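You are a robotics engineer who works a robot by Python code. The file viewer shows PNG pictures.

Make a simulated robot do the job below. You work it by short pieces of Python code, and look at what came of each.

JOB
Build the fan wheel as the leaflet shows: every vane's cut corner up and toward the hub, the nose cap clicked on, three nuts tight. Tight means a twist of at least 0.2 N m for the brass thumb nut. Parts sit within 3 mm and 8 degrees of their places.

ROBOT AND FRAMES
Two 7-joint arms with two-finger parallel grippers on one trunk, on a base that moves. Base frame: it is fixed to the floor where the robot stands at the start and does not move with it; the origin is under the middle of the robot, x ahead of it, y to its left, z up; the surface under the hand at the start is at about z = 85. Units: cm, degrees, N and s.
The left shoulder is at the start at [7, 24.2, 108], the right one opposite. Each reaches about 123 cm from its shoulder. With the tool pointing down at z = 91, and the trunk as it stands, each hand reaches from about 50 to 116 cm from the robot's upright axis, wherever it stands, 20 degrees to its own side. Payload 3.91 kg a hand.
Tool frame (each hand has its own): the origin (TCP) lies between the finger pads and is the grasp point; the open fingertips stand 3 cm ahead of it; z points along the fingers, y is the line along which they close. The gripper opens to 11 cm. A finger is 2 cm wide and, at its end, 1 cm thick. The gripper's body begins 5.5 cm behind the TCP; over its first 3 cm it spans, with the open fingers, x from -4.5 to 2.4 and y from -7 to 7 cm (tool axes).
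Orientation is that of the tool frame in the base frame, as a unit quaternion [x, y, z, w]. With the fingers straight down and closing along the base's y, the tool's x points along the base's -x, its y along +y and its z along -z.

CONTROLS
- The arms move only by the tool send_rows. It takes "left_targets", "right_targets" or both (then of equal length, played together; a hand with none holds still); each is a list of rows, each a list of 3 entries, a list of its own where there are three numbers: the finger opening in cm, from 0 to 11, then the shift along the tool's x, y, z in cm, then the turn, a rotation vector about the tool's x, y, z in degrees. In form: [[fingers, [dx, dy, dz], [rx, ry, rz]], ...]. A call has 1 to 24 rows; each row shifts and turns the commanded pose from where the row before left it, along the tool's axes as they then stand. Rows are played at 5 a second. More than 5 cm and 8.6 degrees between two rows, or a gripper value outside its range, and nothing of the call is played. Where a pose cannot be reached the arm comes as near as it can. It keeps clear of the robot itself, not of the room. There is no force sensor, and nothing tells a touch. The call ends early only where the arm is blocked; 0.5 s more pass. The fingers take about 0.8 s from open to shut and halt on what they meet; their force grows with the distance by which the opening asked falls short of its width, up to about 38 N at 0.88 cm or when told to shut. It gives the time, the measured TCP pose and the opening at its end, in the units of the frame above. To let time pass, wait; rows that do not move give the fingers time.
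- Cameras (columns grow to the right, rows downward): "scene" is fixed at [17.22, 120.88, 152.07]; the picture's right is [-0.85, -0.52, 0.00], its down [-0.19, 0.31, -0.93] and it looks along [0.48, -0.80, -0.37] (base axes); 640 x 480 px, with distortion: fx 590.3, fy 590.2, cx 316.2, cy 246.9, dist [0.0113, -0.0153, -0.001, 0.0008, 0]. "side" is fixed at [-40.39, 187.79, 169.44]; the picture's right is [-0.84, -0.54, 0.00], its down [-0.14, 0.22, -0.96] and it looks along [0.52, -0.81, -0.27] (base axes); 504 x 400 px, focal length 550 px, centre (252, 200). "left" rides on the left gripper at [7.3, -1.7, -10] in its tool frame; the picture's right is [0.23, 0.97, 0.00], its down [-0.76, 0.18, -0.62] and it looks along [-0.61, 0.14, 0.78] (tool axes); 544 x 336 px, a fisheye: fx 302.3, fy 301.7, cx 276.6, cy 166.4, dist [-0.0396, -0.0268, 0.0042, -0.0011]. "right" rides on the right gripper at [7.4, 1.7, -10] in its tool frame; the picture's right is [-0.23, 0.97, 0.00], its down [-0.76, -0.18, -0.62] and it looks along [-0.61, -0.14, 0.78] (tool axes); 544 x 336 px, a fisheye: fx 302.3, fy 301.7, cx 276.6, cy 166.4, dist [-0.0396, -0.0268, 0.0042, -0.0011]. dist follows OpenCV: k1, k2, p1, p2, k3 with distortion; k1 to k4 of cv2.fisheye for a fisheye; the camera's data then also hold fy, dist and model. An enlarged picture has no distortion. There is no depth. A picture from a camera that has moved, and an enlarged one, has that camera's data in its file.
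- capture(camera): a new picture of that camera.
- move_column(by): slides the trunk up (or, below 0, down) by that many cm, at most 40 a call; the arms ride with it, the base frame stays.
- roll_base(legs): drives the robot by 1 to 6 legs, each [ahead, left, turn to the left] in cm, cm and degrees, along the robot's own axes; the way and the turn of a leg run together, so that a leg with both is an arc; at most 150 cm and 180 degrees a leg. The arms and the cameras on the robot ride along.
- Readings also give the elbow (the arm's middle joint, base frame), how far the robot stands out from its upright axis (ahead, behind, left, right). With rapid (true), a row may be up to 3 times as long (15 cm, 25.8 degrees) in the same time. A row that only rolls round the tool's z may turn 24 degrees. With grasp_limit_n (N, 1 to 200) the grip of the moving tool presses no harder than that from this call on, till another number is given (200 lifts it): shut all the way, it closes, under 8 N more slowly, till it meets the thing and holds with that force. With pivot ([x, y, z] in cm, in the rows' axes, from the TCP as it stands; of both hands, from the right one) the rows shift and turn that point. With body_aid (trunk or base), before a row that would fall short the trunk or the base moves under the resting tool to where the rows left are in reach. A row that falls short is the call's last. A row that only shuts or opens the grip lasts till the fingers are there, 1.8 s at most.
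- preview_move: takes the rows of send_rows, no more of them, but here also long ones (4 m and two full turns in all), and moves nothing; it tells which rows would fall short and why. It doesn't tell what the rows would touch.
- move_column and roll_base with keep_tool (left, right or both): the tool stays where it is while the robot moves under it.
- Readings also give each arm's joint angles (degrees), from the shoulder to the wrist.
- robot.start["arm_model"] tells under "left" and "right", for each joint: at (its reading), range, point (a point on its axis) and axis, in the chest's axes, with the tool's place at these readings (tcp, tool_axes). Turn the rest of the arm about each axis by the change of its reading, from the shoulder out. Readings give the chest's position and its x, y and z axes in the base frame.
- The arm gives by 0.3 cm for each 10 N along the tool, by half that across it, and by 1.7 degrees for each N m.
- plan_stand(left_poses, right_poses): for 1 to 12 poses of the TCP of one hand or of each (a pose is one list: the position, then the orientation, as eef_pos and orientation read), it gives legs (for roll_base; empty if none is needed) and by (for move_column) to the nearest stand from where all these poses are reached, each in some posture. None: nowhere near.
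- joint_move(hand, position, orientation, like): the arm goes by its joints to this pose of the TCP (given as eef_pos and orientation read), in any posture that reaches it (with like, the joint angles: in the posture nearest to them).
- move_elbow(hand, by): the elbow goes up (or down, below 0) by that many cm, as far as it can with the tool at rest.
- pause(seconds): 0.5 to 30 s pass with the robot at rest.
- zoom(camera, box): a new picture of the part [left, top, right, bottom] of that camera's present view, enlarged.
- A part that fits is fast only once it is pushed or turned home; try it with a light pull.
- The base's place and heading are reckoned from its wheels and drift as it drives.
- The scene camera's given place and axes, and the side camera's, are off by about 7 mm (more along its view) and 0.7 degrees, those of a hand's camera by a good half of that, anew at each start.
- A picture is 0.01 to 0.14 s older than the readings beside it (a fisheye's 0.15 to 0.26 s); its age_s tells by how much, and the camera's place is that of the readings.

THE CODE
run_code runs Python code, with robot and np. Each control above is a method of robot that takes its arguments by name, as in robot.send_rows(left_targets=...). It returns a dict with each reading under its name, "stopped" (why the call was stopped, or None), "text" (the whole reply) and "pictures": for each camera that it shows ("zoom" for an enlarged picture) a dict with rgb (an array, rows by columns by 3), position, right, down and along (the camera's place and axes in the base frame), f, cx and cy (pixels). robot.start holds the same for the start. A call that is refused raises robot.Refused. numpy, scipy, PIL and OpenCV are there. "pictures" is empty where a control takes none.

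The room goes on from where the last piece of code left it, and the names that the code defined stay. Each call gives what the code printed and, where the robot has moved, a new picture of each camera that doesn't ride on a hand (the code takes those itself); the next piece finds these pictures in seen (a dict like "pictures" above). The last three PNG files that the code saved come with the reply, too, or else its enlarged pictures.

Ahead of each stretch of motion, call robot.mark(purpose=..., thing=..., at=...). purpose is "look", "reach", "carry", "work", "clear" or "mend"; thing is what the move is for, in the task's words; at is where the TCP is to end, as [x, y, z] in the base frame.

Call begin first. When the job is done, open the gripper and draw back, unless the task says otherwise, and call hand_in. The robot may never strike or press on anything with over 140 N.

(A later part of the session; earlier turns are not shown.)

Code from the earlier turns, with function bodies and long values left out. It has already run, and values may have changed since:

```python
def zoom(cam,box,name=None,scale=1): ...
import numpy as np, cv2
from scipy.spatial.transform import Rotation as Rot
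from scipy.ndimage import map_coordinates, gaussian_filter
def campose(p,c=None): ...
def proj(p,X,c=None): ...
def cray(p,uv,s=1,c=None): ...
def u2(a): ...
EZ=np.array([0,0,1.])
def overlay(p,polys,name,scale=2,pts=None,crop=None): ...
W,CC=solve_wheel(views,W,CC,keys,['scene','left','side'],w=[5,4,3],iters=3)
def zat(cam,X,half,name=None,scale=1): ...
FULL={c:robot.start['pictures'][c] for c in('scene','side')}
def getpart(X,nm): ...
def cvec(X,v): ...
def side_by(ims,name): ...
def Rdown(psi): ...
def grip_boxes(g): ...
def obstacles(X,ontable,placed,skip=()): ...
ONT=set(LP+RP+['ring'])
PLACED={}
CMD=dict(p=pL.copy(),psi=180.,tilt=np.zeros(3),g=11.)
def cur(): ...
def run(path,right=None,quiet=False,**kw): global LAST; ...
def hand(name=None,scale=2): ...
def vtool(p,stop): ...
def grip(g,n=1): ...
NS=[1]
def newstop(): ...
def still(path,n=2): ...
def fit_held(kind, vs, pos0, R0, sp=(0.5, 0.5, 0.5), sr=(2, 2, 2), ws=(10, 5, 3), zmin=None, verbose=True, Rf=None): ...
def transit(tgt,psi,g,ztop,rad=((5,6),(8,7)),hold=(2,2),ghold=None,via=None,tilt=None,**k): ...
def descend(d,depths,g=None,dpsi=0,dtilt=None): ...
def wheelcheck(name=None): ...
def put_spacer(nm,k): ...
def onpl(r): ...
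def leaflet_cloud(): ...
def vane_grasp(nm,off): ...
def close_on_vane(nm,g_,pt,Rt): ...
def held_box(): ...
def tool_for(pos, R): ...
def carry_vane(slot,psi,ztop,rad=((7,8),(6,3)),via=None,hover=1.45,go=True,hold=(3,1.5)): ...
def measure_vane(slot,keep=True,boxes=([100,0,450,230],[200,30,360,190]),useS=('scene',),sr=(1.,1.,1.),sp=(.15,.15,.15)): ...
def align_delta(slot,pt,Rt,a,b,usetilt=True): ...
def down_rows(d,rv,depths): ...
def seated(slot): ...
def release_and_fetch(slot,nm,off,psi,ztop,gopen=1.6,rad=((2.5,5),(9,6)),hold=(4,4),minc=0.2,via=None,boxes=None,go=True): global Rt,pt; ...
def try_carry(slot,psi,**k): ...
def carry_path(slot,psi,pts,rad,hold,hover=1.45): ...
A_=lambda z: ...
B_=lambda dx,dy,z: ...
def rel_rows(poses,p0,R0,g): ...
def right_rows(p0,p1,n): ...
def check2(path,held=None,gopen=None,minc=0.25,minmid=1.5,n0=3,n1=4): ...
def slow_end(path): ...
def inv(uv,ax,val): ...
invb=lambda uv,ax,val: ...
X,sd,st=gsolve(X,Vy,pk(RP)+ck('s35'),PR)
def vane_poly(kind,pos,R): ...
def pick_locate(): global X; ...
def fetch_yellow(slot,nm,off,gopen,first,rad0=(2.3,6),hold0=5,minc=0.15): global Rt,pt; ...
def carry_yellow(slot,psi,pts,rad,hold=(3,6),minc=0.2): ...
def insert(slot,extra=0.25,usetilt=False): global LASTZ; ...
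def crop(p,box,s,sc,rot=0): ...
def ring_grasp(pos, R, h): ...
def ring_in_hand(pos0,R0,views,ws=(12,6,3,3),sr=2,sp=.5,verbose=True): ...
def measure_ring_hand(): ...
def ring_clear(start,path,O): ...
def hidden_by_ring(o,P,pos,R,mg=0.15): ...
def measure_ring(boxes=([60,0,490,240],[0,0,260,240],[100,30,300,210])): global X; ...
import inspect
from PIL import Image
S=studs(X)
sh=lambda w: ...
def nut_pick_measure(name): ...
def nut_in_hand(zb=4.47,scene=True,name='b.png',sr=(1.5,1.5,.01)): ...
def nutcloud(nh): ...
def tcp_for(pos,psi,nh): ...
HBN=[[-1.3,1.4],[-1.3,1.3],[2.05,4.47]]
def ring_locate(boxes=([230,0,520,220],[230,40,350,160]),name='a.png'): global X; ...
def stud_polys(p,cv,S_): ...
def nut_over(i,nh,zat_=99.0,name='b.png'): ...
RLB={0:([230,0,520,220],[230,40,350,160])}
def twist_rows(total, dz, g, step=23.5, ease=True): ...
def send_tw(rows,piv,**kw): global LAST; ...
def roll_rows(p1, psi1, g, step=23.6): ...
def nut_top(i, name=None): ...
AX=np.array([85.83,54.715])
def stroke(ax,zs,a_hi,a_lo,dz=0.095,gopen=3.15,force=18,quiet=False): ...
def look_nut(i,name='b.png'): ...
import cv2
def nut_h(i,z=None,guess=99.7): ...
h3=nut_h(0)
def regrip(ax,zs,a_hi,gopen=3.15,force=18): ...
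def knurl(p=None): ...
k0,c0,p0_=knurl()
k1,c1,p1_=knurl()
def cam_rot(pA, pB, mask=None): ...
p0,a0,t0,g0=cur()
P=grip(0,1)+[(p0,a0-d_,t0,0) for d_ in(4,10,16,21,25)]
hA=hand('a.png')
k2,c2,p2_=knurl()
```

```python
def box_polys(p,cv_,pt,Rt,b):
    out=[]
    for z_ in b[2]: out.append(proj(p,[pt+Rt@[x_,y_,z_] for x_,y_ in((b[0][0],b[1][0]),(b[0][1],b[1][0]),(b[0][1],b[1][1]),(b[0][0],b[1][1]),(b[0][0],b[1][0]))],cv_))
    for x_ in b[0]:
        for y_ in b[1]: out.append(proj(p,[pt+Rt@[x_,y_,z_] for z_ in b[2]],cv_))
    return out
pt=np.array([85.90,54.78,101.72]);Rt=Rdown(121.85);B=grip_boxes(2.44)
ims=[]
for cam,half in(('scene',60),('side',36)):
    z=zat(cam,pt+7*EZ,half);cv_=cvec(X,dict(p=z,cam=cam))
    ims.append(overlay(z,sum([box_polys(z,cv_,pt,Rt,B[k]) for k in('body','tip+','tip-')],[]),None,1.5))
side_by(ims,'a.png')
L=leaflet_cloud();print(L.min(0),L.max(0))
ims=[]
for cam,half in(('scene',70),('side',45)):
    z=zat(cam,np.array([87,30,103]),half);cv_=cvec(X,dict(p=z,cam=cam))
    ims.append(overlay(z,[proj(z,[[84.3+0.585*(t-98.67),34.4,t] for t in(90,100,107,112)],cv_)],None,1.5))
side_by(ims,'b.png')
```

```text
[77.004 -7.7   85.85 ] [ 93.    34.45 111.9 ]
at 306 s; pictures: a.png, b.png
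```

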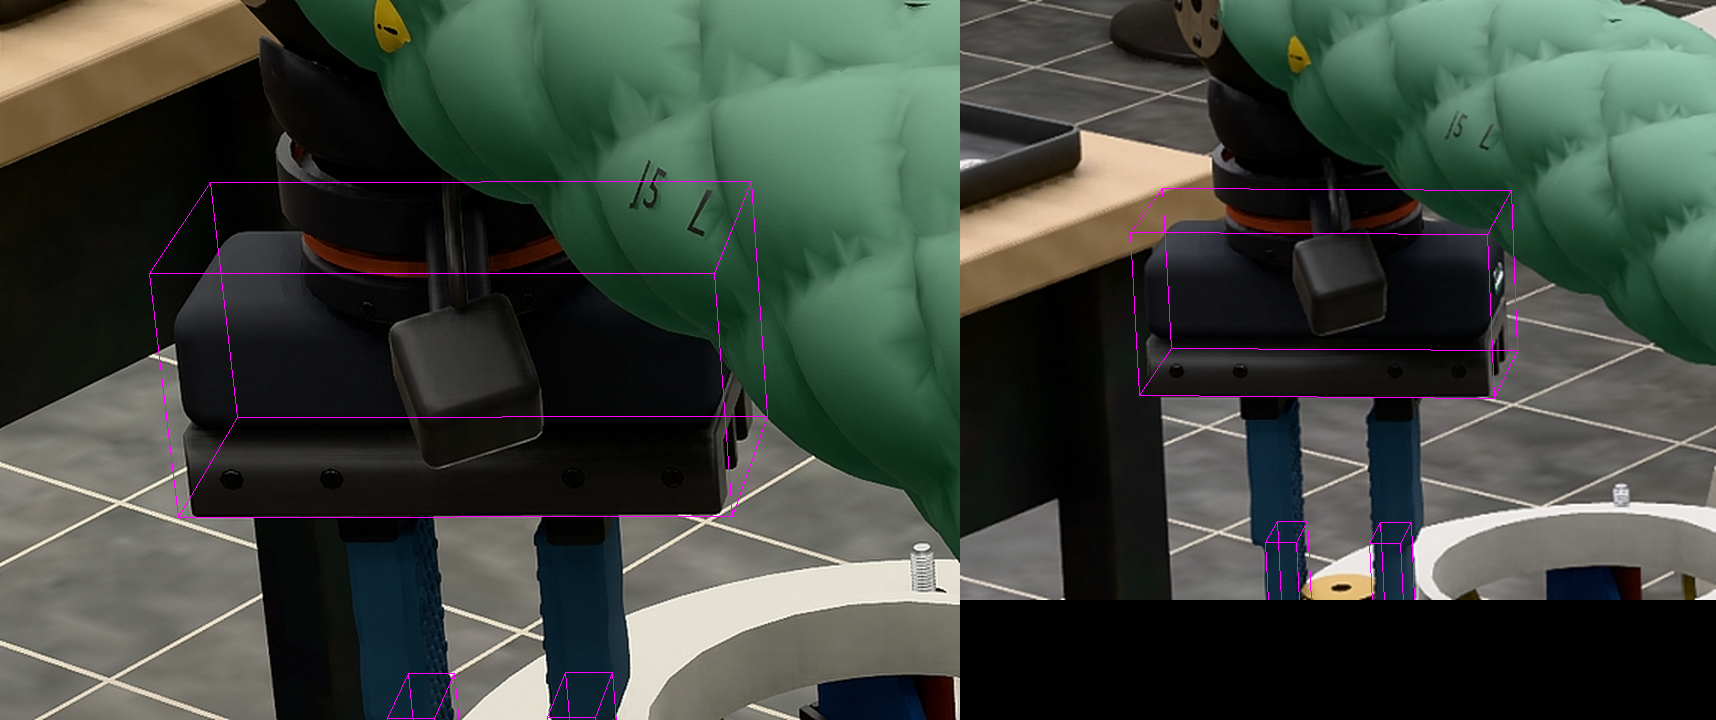

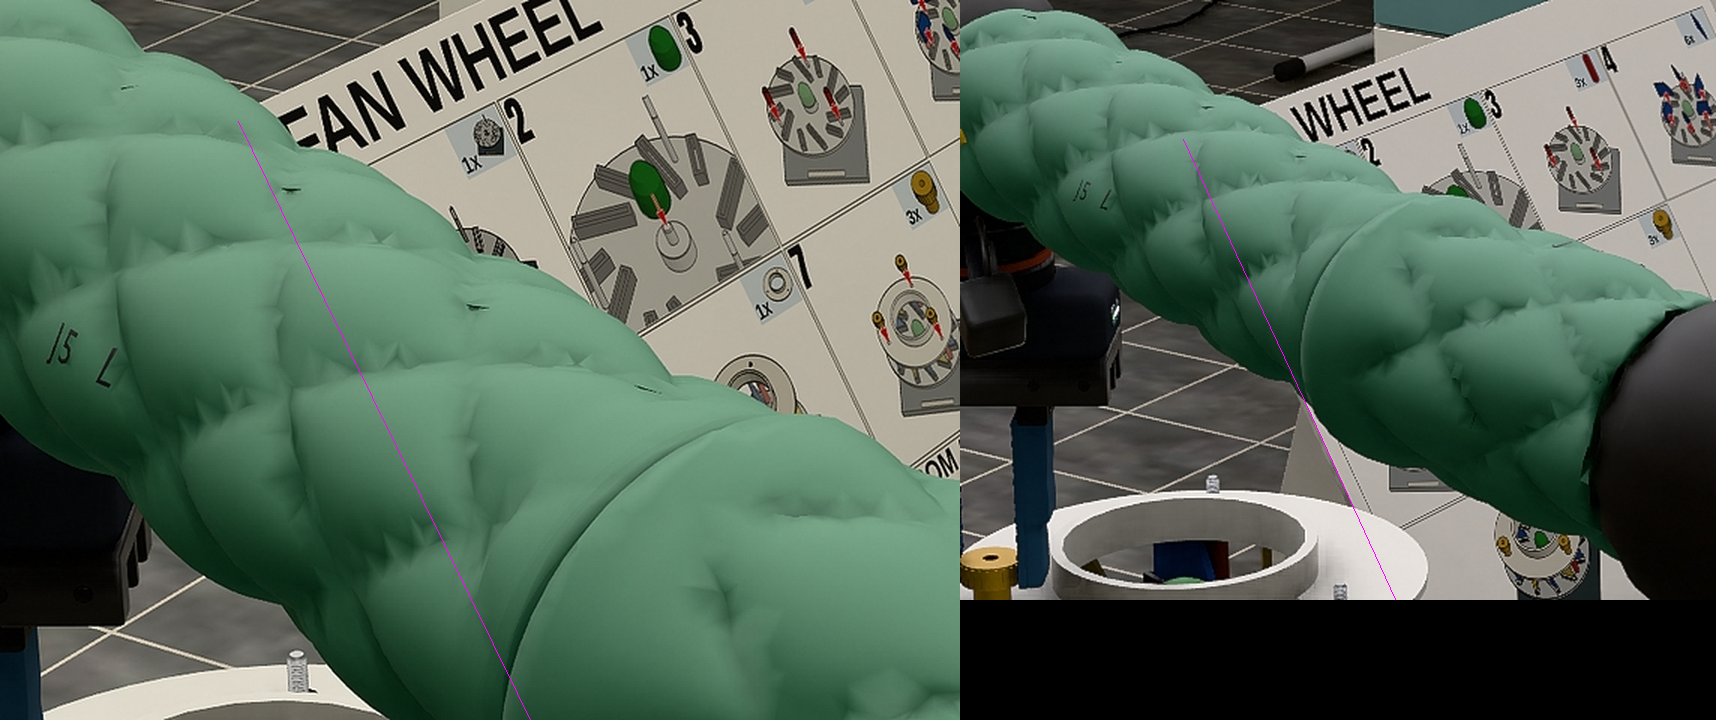

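```python
zA=zoom('left',[380,0,544,200])
robot.mark(purpose='clear',thing='brass thumb nut',at=[float(v) for v in CMD['p']])
run(grip(2.95,1))
zB=zoom('left',[380,0,544,200])
def yaw_change(zA,zB,zplane=0.):
    f1,f2=cam_rot(zA,zB)
    def dirs(z,f):
        d=np.c_[(f[:,0]-z['cx'])/z['f'],(f[:,1]-z['cy'])/z['f'],np.ones(len(f))];return d/np.linalg.norm(d,axis=1)[:,None]
    d1,d2=dirs(zA,f1),dirs(zB,f2);k=np.ones(len(d1),bool)
    for it in range(4):
        R_,_=Rot.align_vectors(d1[k],d2[k]);e=np.linalg.norm(d1-R_.apply(d2),axis=1);k=e<max(2*np.median(e),1e-4)
    M=np.array([zA['right'],zA['down'],zA['along']]).T
    rv=M@R_.as_rotvec(degrees=True);print('camera turned (base axes)',rv,'n',k.sum(),'of',len(k));return rv
yaw_change(zA,zB)
print(nut_h(0))
PLACED['nut1']=(np.r_[S[0][:2],97.16],0)
N2=getpart(X,'nut2')[0];ZG=N2[2]+1.45+3.02
tgt=np.r_[N2[:2]+[0.05,-0.05],ZG+2.1]
try:
    O=obstacles(X,ONT,PLACED);print([k for k in O if 'nut' in k])
except Exception as e: print(repr(e))
path=transit(tgt,195,4.0,(105.5,103.),rad=((3,6),(14,8)),hold=(1,1),ghold=(3,3))
for w in path: print(np.round(w[0],2),round(w[1],1),round(w[3],2))
```

```text
t 306.7 pos [ 85.94  54.82 101.73] psi 121.18 tilt [ 0.1   -0.056] g 2.97 | meas-cmd [ 0.11   0.105 -0.15 ] q [110.0, 58.2, -105.5, 79.3, 99.7, -93.3, -38.8] stopped None
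camera turned (base axes) [ 0.139 -0.25  -3.719] n 114 of 212
nut top z 99.545  lateral 0.013  size [0.778 0.389]
99.545
['nut3', 'nut2', 'put_nut1']
[ 85.76  54.58 103.33] 121.2 2.95
[ 84.95  52.99 104.87] 122.6 2.95
[ 83.24  49.66 105.32] 124.9 2.96
[ 81.17  45.62 105.19] 128.0 2.99
[ 79.1   41.59 105.05] 131.5 3.03
[ 77.03  37.55 104.91] 135.2 3.08
[ 74.96  33.52 104.77] 139.2 3.14
[ 72.89  29.49 104.63] 143.5 3.21
[ 70.82  25.45 104.49] 147.9 3.29
[ 68.75  21.42 104.35] 152.4 3.37
[ 66.68  17.38 104.21] 156.9 3.45
[ 64.61  13.35 104.07] 161.5 3.54
[ 62.55   9.32 103.93] 166.0 3.62
[ 60.48   5.28 103.79] 170.4 3.7
[ 58.41   1.25 103.65] 174.8 3.78
[ 56.34  -2.78 103.51] 178.9 3.84
[ 54.27  -6.82 103.32] 182.8 3.9
[ 52.22 -10.81 102.67] 186.4 3.95
[ 50.32 -14.52 101.03] 189.7 3.98
[ 49.12 -16.86  98.32] 192.2 4.0
[ 48.77 -17.54  95.34] 194.0 4.0
[ 48.76 -17.57  93.31] 195.0 4.0
[ 48.76 -17.57  92.37] 195.0 4.0
at 307 s; pictures: scene, side, 526_zoom.png, 528_zoom.png, 529_zoom.png
```

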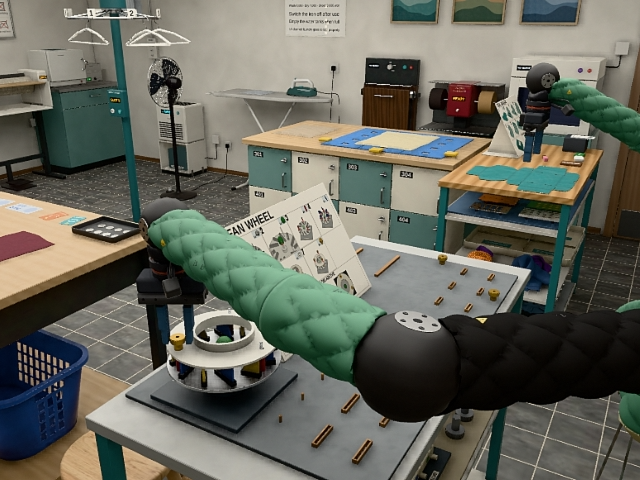

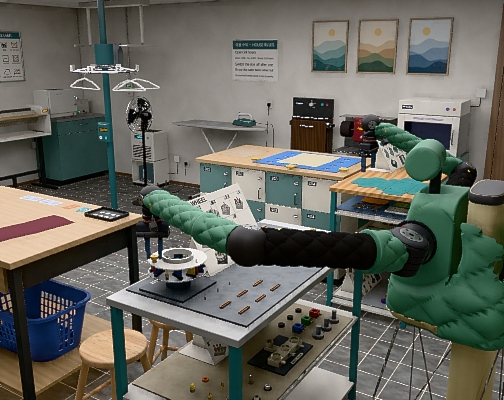

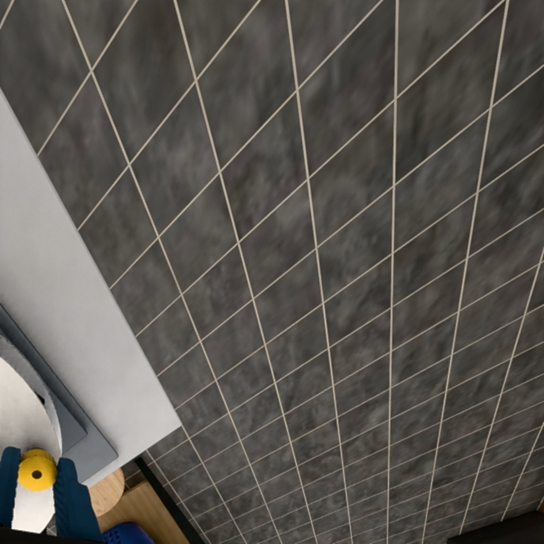

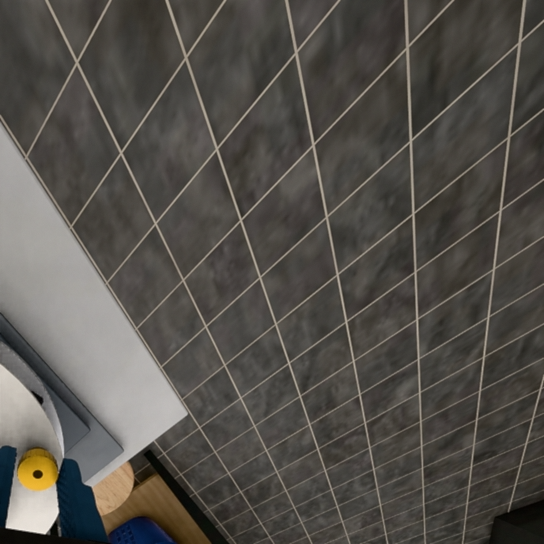

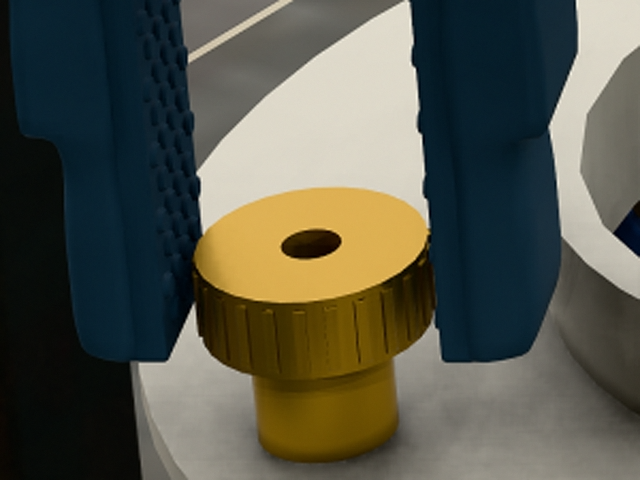

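```python
path=transit(tgt,195,4.0,(105.6,103.),rad=((2.1,6),(14,8)),hold=(1,1),ghold=(3,3))
print([np.round(w[0],2) for w in path[:3]])
check2(path,minc=0.1)
robot.mark(purpose='reach',thing='brass thumb nut',at=[float(v) for v in np.r_[N2[:2],ZG]])
run(still(path,2) if len(path)<=22 else still(path,1))
hand('a.png')
```

```text
[array([ 85.83,  54.72, 103.38]), array([ 85.26,  53.61, 104.93]), array([ 83.76,  50.68, 105.41])]
23 rows; clearance [('put_nut1', (0.1, 'tip+', 0)), ('put_ring', (0.62, 'tip-', 0)), ('stud0', (1.28, 'tip+', 0)), ('nut2', (1.37, 'tip+', 22))]
   mid []
t 312.3 pos [ 48.9  -17.42  92.21] psi 195.06 tilt [-0.174  0.44 ] g 4.07 | meas-cmd [ 0.144  0.149 -0.163] q [114.9, 8.9, -106.6, 120.3, 106.1, -67.4, 119.5] stopped None
at 312 s; pictures: scene, side, a.png
```

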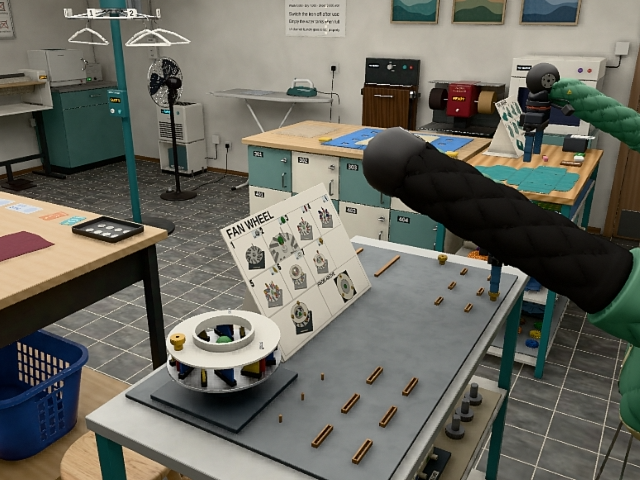

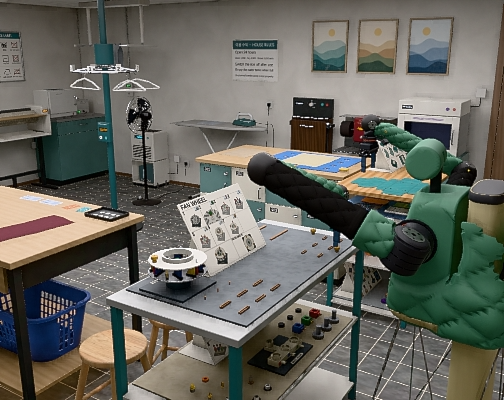

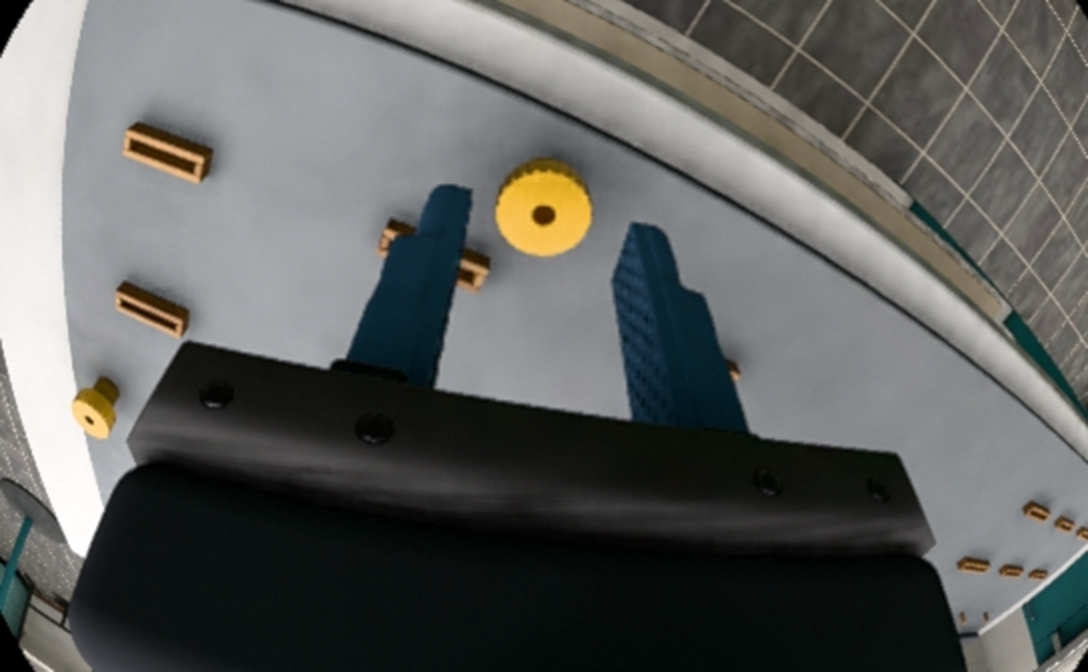

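```python
pt,Rt,a,a2=nut_pick_measure('nut2')
ims=[]
for cam,half in(('scene',70),('side',50)):
    z=zat(cam,np.array([85,40,101]),half);cv_=cvec(X,dict(p=z,cam=cam))
    ims.append(overlay(z,[proj(z,[[84.3+0.585*(t-98.67),34.4,t] for t in(90,100,107,112)],cv_)],None,1.5))
side_by(ims,'a.png')
```

```text
nut at [ 48.599 -17.461  86.206] x [-0.107  0.058  0.403 -0.107 -0.053 -0.   ] sd [0.008 0.007 0.011 0.207 0.195 0.01 ] [(142, 0.27)]
nut at [ 48.682 -17.407  85.803] x [-0.024  0.112  0.     0.011 -0.214  0.   ] sd [0.008 0.023 0.01  0.239 0.172 0.01 ] [(72, 0.36)]
tool (reading) [ 48.803 -17.31   92.376] cmd [ 48.756 -17.569  92.373] nut in tool [ 0.2   -0.089  6.172] nut - tool [-0.204 -0.151 -6.17 ]
at 312 s; pictures: b.png, a.png
```

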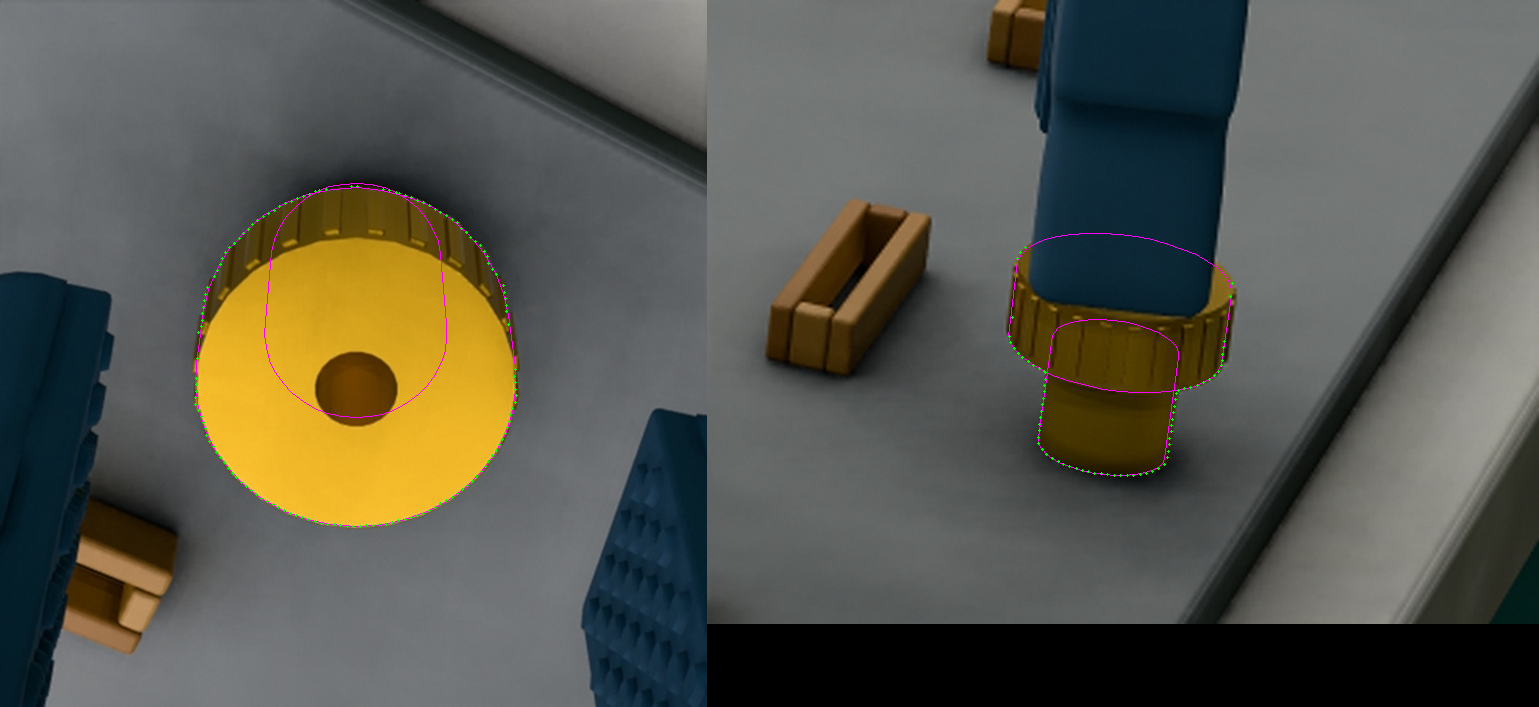

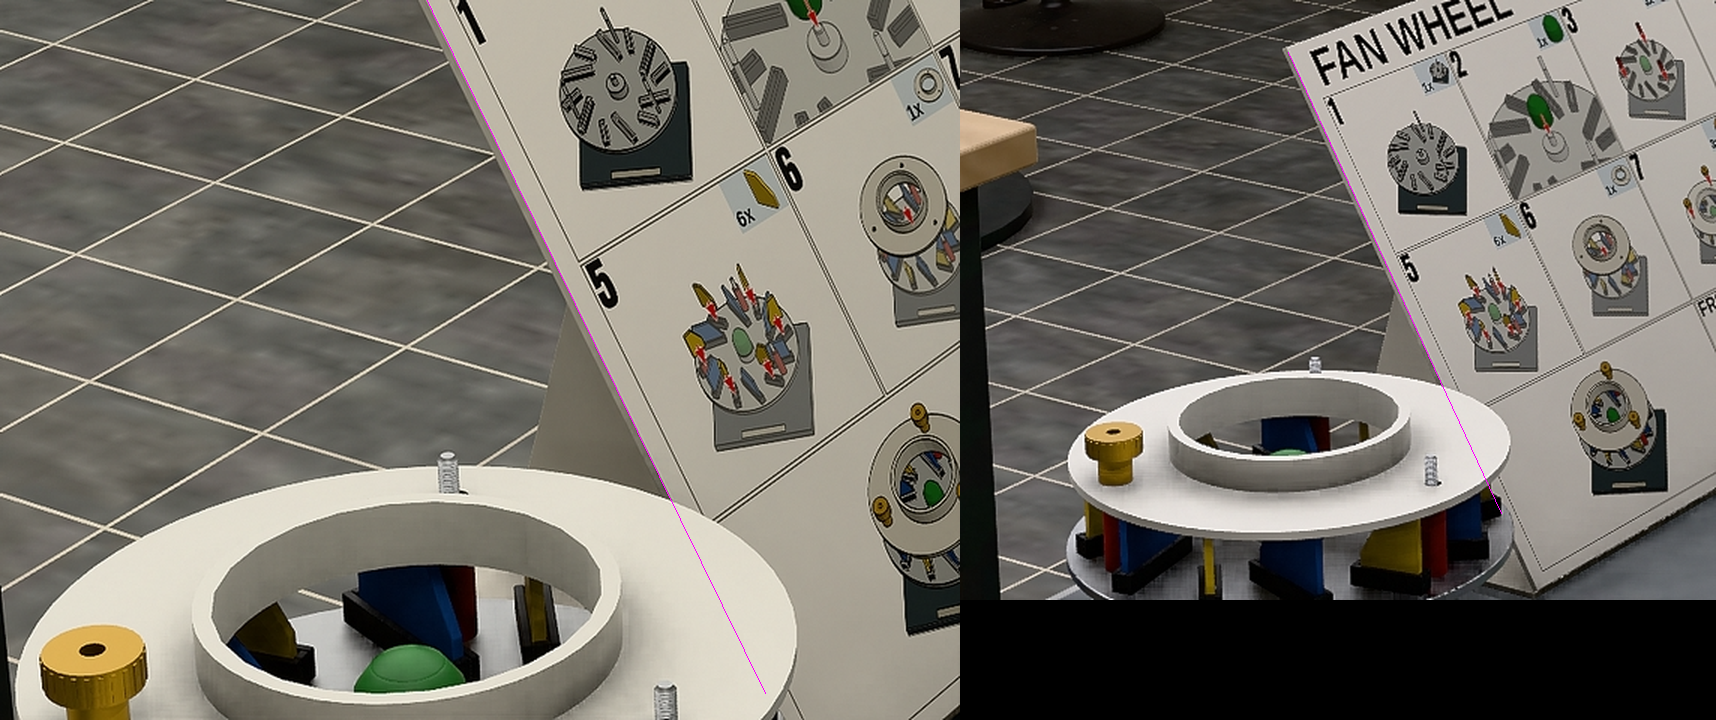

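```python
d=Rt@np.array([0.14,-0.09,0]);d[2]=0
path=descend(d,[0.85,1.5,1.85,1.85])
path=[(w[0],w[1],w[2],g) for w,g in zip(path,[3.8,3.6,3.4,3.4])]
run(path,quiet=True)
run(grip(0,3),grasp_limit_n=18)
nh,nR=nut_in_hand()
ONT.discard('nut2')
_gb=grip_boxes
def grip_boxes(g):
    B=_gb(g);B['body']=([-2.3,2.3],[-5.65,5.65],[-10.2,-5.4]);B['cam']=([6.0,10.0],[-3.4,-0.1],[-13.5,-9.2]);return B
PSI0=274;NH=np.array([nh[0],nh[1],nh[2]+0.08])
OFF=np.array([0.05,0.08,0.])
tgt=tcp_for(np.r_[S[2][:2],98.62+0.8],PSI0,NH)-OFF
path=transit(tgt,PSI0,0,(101.,106.0),rad=((8,12),(10,6),(5,1.8)),via=[np.array([77.5,38.5,106.0])],hold=(2,1))
for w in path: print(np.round(w[0],2),round(w[1],1),round(w[3],2))
check2(path,held=HBN,gopen=2.55)
```

```text
t 314.9 pos [ 48.72 -17.64  90.33] psi 194.82 tilt [0.341 0.044] g 2.52 | meas-cmd [ 0.076  0.052 -0.193] q [114.1, 8.0, -108.0, 120.3, 104.4, -66.4, 120.4] stopped None
nut at [ 48.622 -17.505  85.974] x [-0.101 -0.056  0.092 -0.081  0.402  0.   ] sd [0.005 0.005 0.01  0.165 0.13  0.01 ] [(119, 0.2)]
nut in tool [ 0.112 -0.028  4.377] axis in tool [-0.51   0.259]
[ 48.64 -17.69  91.94] 195.0 0.0
[ 48.74 -17.51  94.84] 196.5 0.0
[ 49.47 -16.08  98.13] 199.3 0.0
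[ 51.03 -13.05 100.47] 202.9 0.0
[ 52.98  -9.26 101.64] 207.1 0.0
[ 54.99  -5.33 102.1 ] 211.7 0.0
[ 57.01  -1.39 102.45] 216.7 0.0
[ 59.03   2.54 102.8 ] 221.9 0.0
[ 61.06   6.48 103.15] 227.3 0.0
[ 63.08  10.41 103.5 ] 232.7 0.0
[ 65.1   14.35 103.85] 238.2 0.0
[ 67.12  18.29 104.2 ] 243.7 0.0
[ 69.14  22.22 104.55] 249.0 0.0
[ 71.16  26.16 104.9 ] 254.1 0.0
[ 73.19  30.09 105.25] 258.9 0.0
[ 75.44  33.9  105.59] 263.4 0.0
[ 78.26  37.29 105.87] 267.5 0.0
[ 81.49  39.22 106.  ] 270.6 0.0
[ 84.4   39.79 105.75] 272.8 0.0
[ 85.98  40.09 104.76] 274.0 0.0
[ 86.12  40.11 103.88] 274.0 0.0
21 rows; clearance [('stud2', (0.71, 'held', 20)), ('put_ring', (1.22, 'held', 20)), ('leaflet', (2.2, 'cam', 20))]
   mid []
at 315 s; pictures: scene, side, b.png
```

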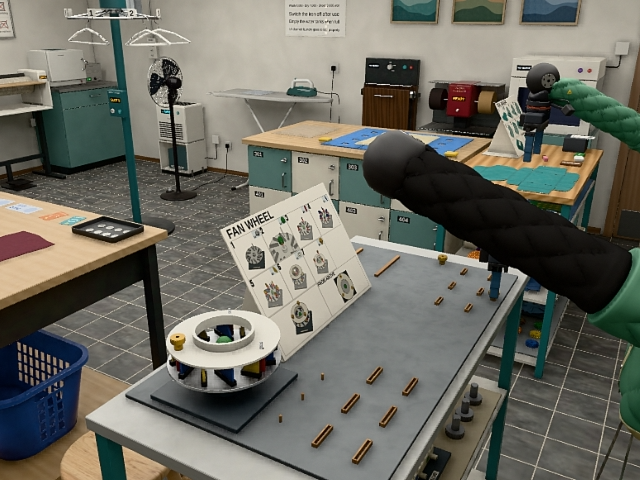

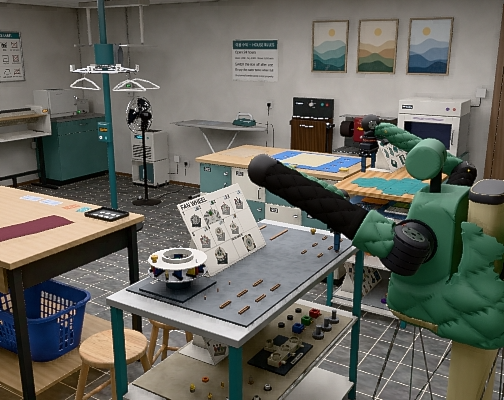

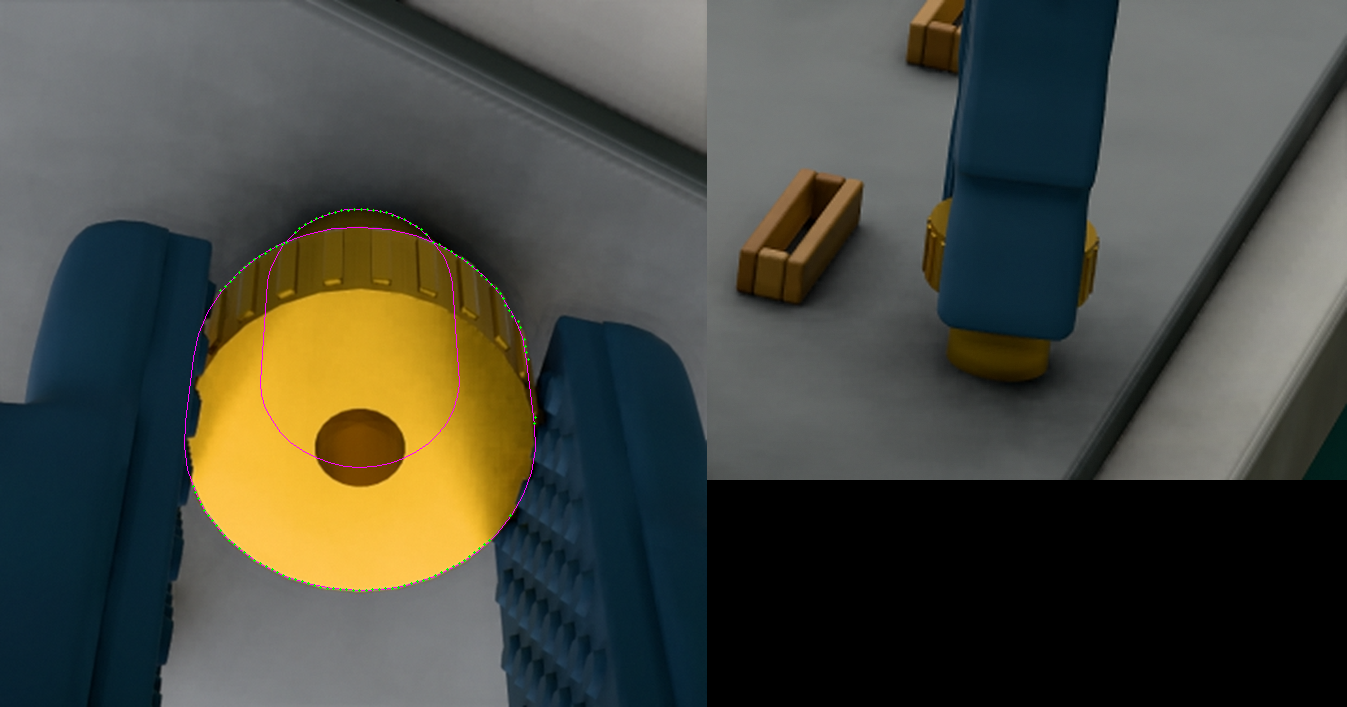

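```python
robot.mark(purpose='carry',thing='brass thumb nut',at=[float(v) for v in tgt])
r=run(still(path,3))
print(r["left joints allow a turn about the tool's z of"])
h=hand('a.png')
nh,nR=nut_in_hand(4.40,scene=False,name='c.png')
```

```text
t 319.8 pos [ 86.2   40.14 103.68] psi 273.65 tilt [0.157 0.167] g 2.52 | meas-cmd [ 0.077  0.029 -0.197] q [121.5, 48.4, -121.5, 85.5, 110.5, -84.9, 124.3] stopped None
[300.0, -50.0]
nut at [86.241 40.107 99.142] x [ 0.032 -0.104 -0.002 -0.576 -0.272 -0.   ] sd [0.005 0.005 0.01  0.126 0.17  0.01 ] [(118, 0.22)]
nut in tool [ 0.105 -0.025  4.401] axis in tool [-0.833  0.314]
at 320 s; pictures: scene, side, a.png, c.png
```

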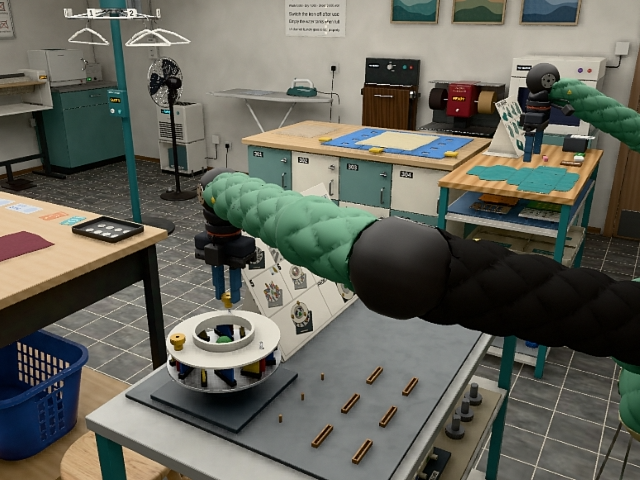

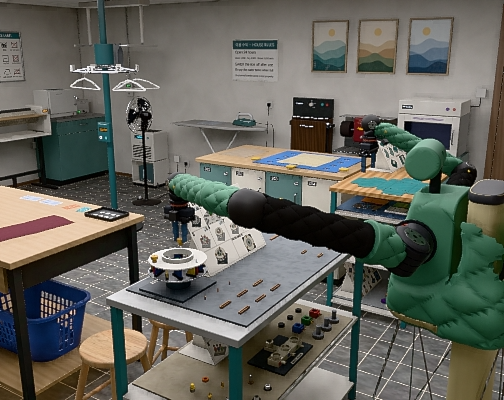

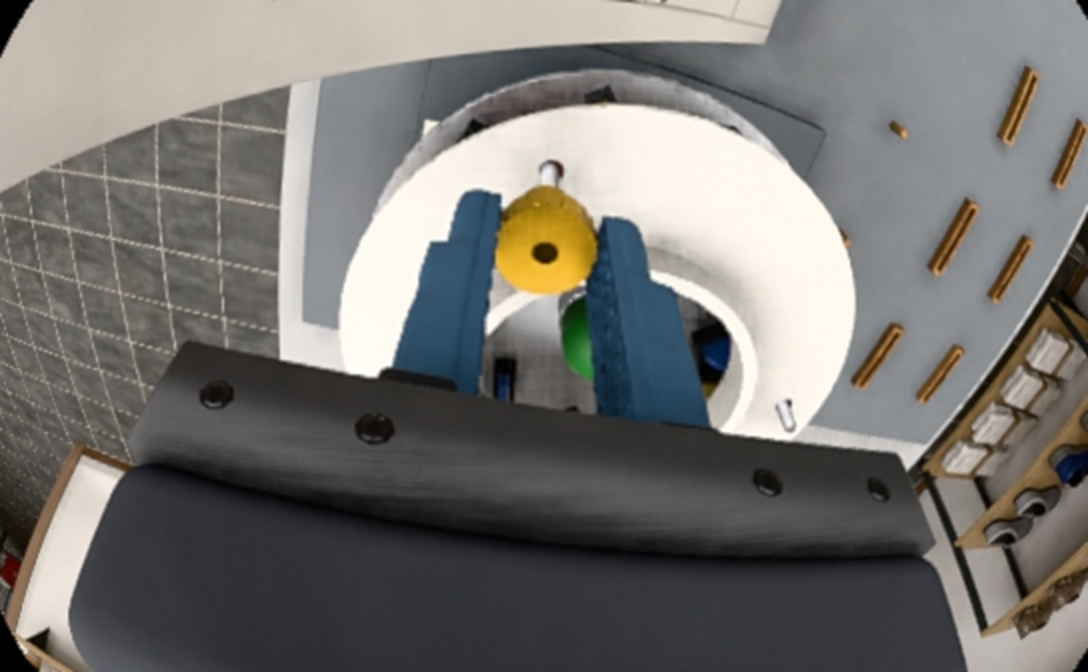

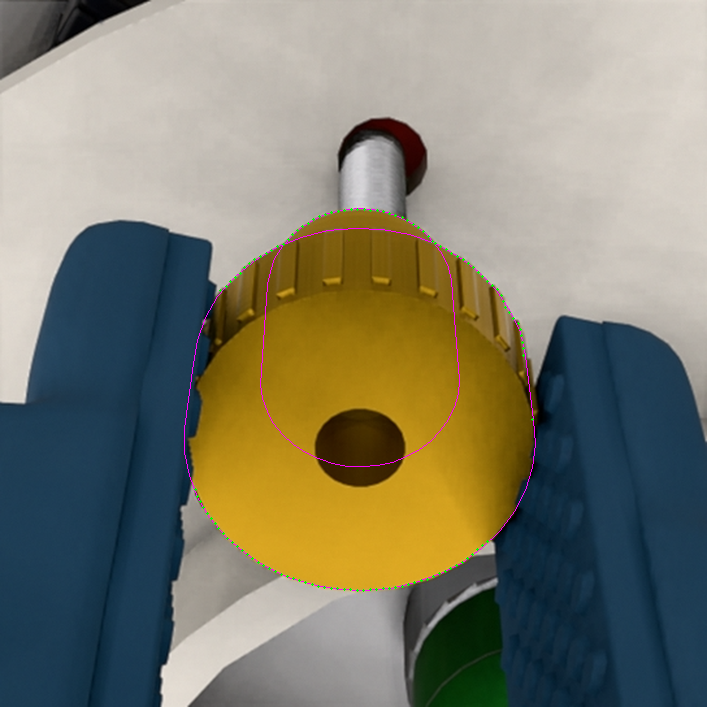

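```python
RLB[2]=([160,30,440,230],[230,40,350,160])
pt,Rt,nb,a=nut_over(2,nh,99.3)
s='s%d'%NS[0];v=dict(p=h,cam='left',stop=s);cv_=cvec(X,v)
edge=lambda y0,t:np.array([84.3+0.585*(t-98.67),y0,t])
polys=[proj(h,[edge(y0,t) for t in np.linspace(86,111.9,40)],cv_) for y0 in(34.4,34.9)]
overlay(h,polys,'a.png',2.5)
for t in(88,95,100,105,108,110,111.9): print(t,proj(h,[edge(34.4,t)],cv_)[0]*2.5)
print(campose(h,cv_)[0])
```

```text
tool [ 86.168  40.452 103.675] 273.79 [0.299 0.103] vis-cmd [ 0.045  0.34  -0.202] sd [0.021 0.025 0.015 0.069 0.056 0.049] {'s82_0:x0': (88, 0.13), 's82_1:x0': (28, 0.47)}
nut bottom (hand) [86.192 40.371 99.273] stud-nut [ 0.016 -0.289]
nut at [86.12  40.371 99.173] x [-0.072 -0.    -0.001  0.21   0.142 -0.   ] sd [0.062 0.072 0.05  0.232 0.35  0.01 ] [(63, 0.3)]
lateral stud-nut: hand 0.176 scene 0.121 lat [-0.761 -0.649] scene z at hand depth 99.150
88 [946.64   50.289]
95 [896.269  44.196]
100 [827.116  38.035]
105 [677.805  33.027]
108 [481.001  43.498]
110 [253.457  82.247]
111.9 [-22.995 185.427]
[ 88.379  32.854 114.489]
at 320 s; pictures: b.png, a.png
```

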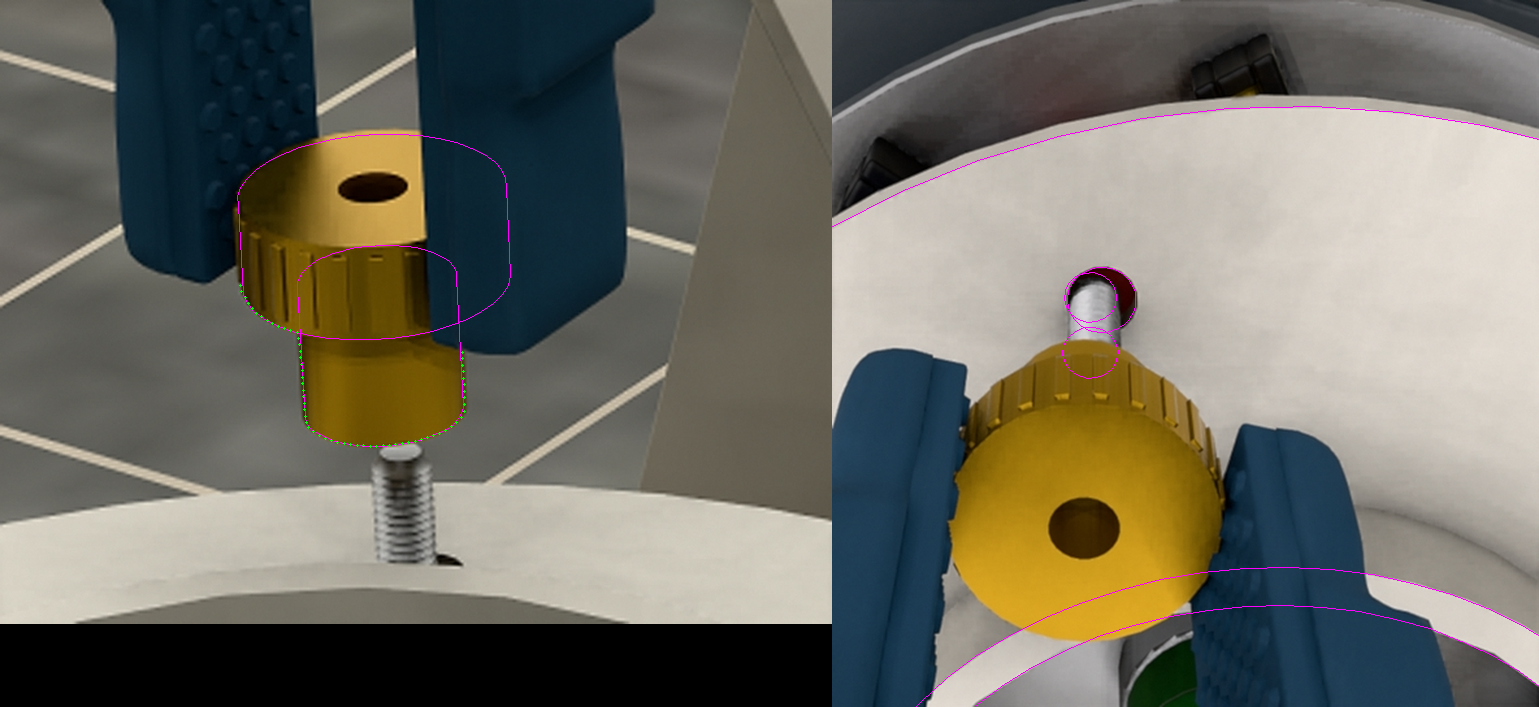

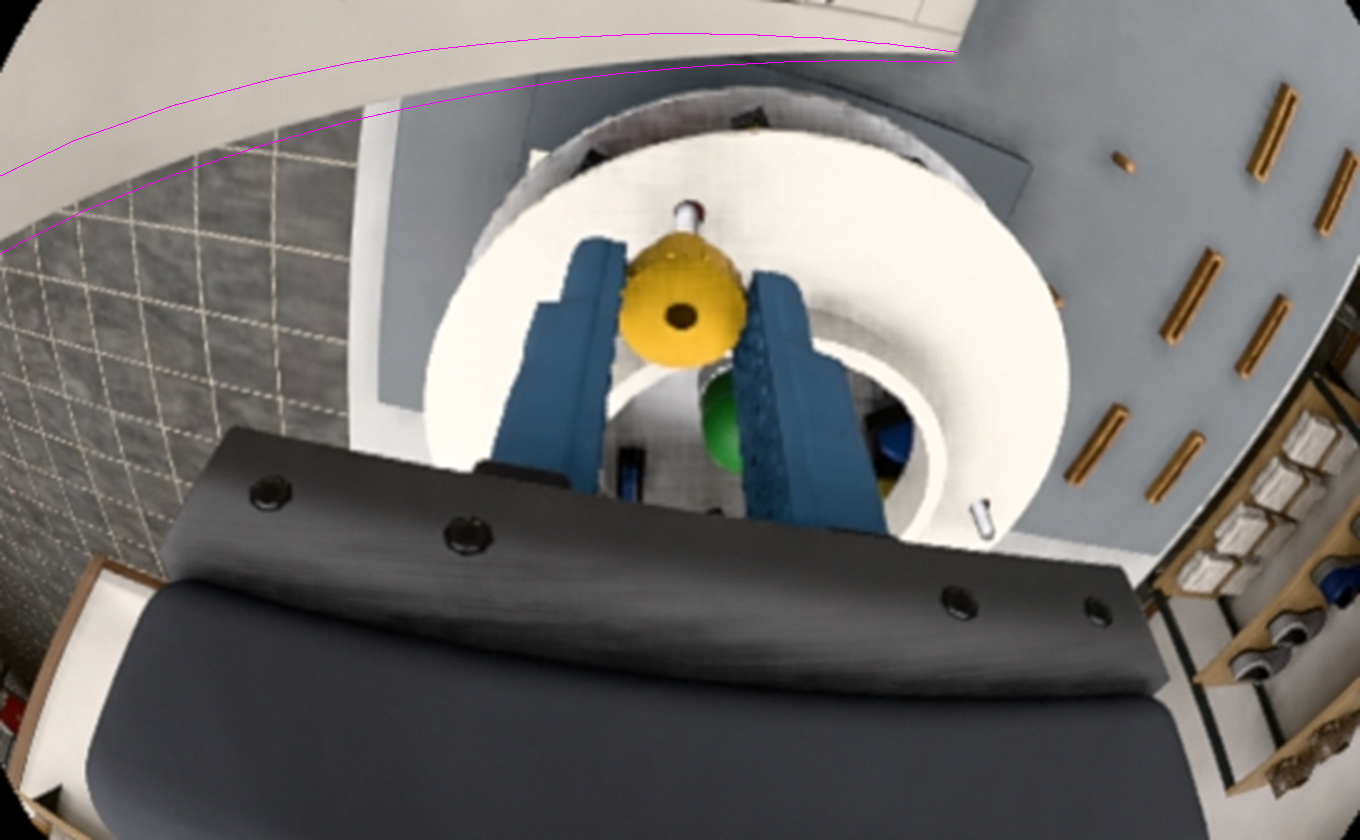

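```python
g=h['rgb'].astype(float).mean(2)
E=[]
for u in list(range(4,140,6))+list(range(166,378,8)):
    v0=np.interp(u,[0,60,120,170,220,280,340,380],[95,69,49,38,29,24,22,22]);vv=np.arange(v0-7,v0+7,.1)
    pr=gaussian_filter(map_coordinates(g,[vv,np.full_like(vv,u)],order=3),4);k=np.argmin(np.gradient(pr));E.append((u,vv[k]))
E=np.array(E)
Cs=campose(FULL['scene'],CC['scene'])[0];nS=np.cross(edge(34.4,95)-Cs,edge(34.4,110)-Cs);nS/=np.linalg.norm(nS)
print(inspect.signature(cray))
Pe=[]
for e in E:
    o,dv=cray(h,e,cv_);t=((Cs-o)@nS)/(dv@nS);Pe.append(o+t*dv)
Pe=np.array(Pe);print(np.round(Pe[::3],2))
k=Pe[:,2]>90;cx_=np.polyfit(Pe[k,2]-107,Pe[k,0],1);cy_=np.polyfit(Pe[k,2]-107,Pe[k,1],1);print(cx_,cy_)
pt,Rt=vtool(h,s)
for nm,e in(('L',(234/2.5,428/2.5)),('R',(1122/2.5,568/2.5))):
    o,dv=cray(h,e,cv_);o=Rt.T@(o-pt);dv=Rt.T@dv
    print(nm,'z=-5.5:',o+dv*(-5.5-o[2])/dv[2],'x=2.4:',o+dv*(2.4-o[0])/dv[0],'x=2.2',o+dv*(2.2-o[0])/dv[0])
zat('scene',pt+7*EZ,45,'a.png',1.8);zat('side',pt+7*EZ,28,'b.png',1.8)
```

```text
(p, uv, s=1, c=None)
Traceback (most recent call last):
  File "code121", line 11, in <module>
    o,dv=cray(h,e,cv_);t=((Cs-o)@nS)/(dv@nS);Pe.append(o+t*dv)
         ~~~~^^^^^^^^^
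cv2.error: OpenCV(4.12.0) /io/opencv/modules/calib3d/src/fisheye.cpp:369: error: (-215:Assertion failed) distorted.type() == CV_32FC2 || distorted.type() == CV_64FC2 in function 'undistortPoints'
at 320 s; pictures: none, as the robot has not moved
```

```python
Pe=[]
for e in E:
    o,dv=cray(h,e,1,cv_);t=((Cs-o)@nS)/(dv@nS);Pe.append(o+t*dv)
Pe=np.array(Pe);print(np.round(Pe[::3],2))
k=Pe[:,2]>90;cx_=np.polyfit(Pe[k,2]-107,Pe[k,0],1);cy_=np.polyfit(Pe[k,2]-107,Pe[k,1],1);print(cx_,cy_)
pt,Rt=vtool(h,s)
for nm,e in(('L',(234/2.5,428/2.5)),('R',(1122/2.5,568/2.5))):
    o,dv=cray(h,np.array(e),1,cv_);o=Rt.T@(o-pt);dv=Rt.T@dv
    print(nm,'z=-5.5:',o+dv*(-5.5-o[2])/dv[2],'x=2.4:',o+dv*(2.4-o[0])/dv[0],'x=2.2',o+dv*(2.2-o[0])/dv[0])
zat('scene',pt+7*EZ,45,'a.png',1.8);zat('side',pt+7*EZ,28,'b.png',1.8)
```

```text
[[ 91.7   34.69 111.88]
 [ 91.52  34.7  111.58]
 [ 91.35  34.69 111.29]
 [ 91.18  34.69 110.99]
 [ 91.01  34.68 110.69]
 [ 90.83  34.68 110.38]
 [ 90.64  34.68 110.05]
 [ 90.45  34.68 109.71]
 [ 89.9   34.67 108.75]
 [ 89.54  34.66 108.13]
 [ 89.11  34.66 107.4 ]
 [ 88.61  34.65 106.51]
 [ 87.96  34.65 105.4 ]
 [ 87.12  34.64 103.94]
 [ 85.94  34.62 101.88]
 [ 84.14  34.59  98.75]
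 [ 81.    34.54  93.31]]
[ 0.575 88.883] [ 0.008 34.657]
L z=-5.5: [ 2.265 -5.419 -5.5  ] x=2.4: [ 2.4   -5.326 -5.634] x=2.2 [ 2.2   -5.464 -5.435]
R z=-5.5: [ 2.253  5.458 -5.5  ] x=2.4: [ 2.4    5.264 -5.646] x=2.2 [ 2.2    5.527 -5.448]
at 320 s; pictures: a.png, b.png
```

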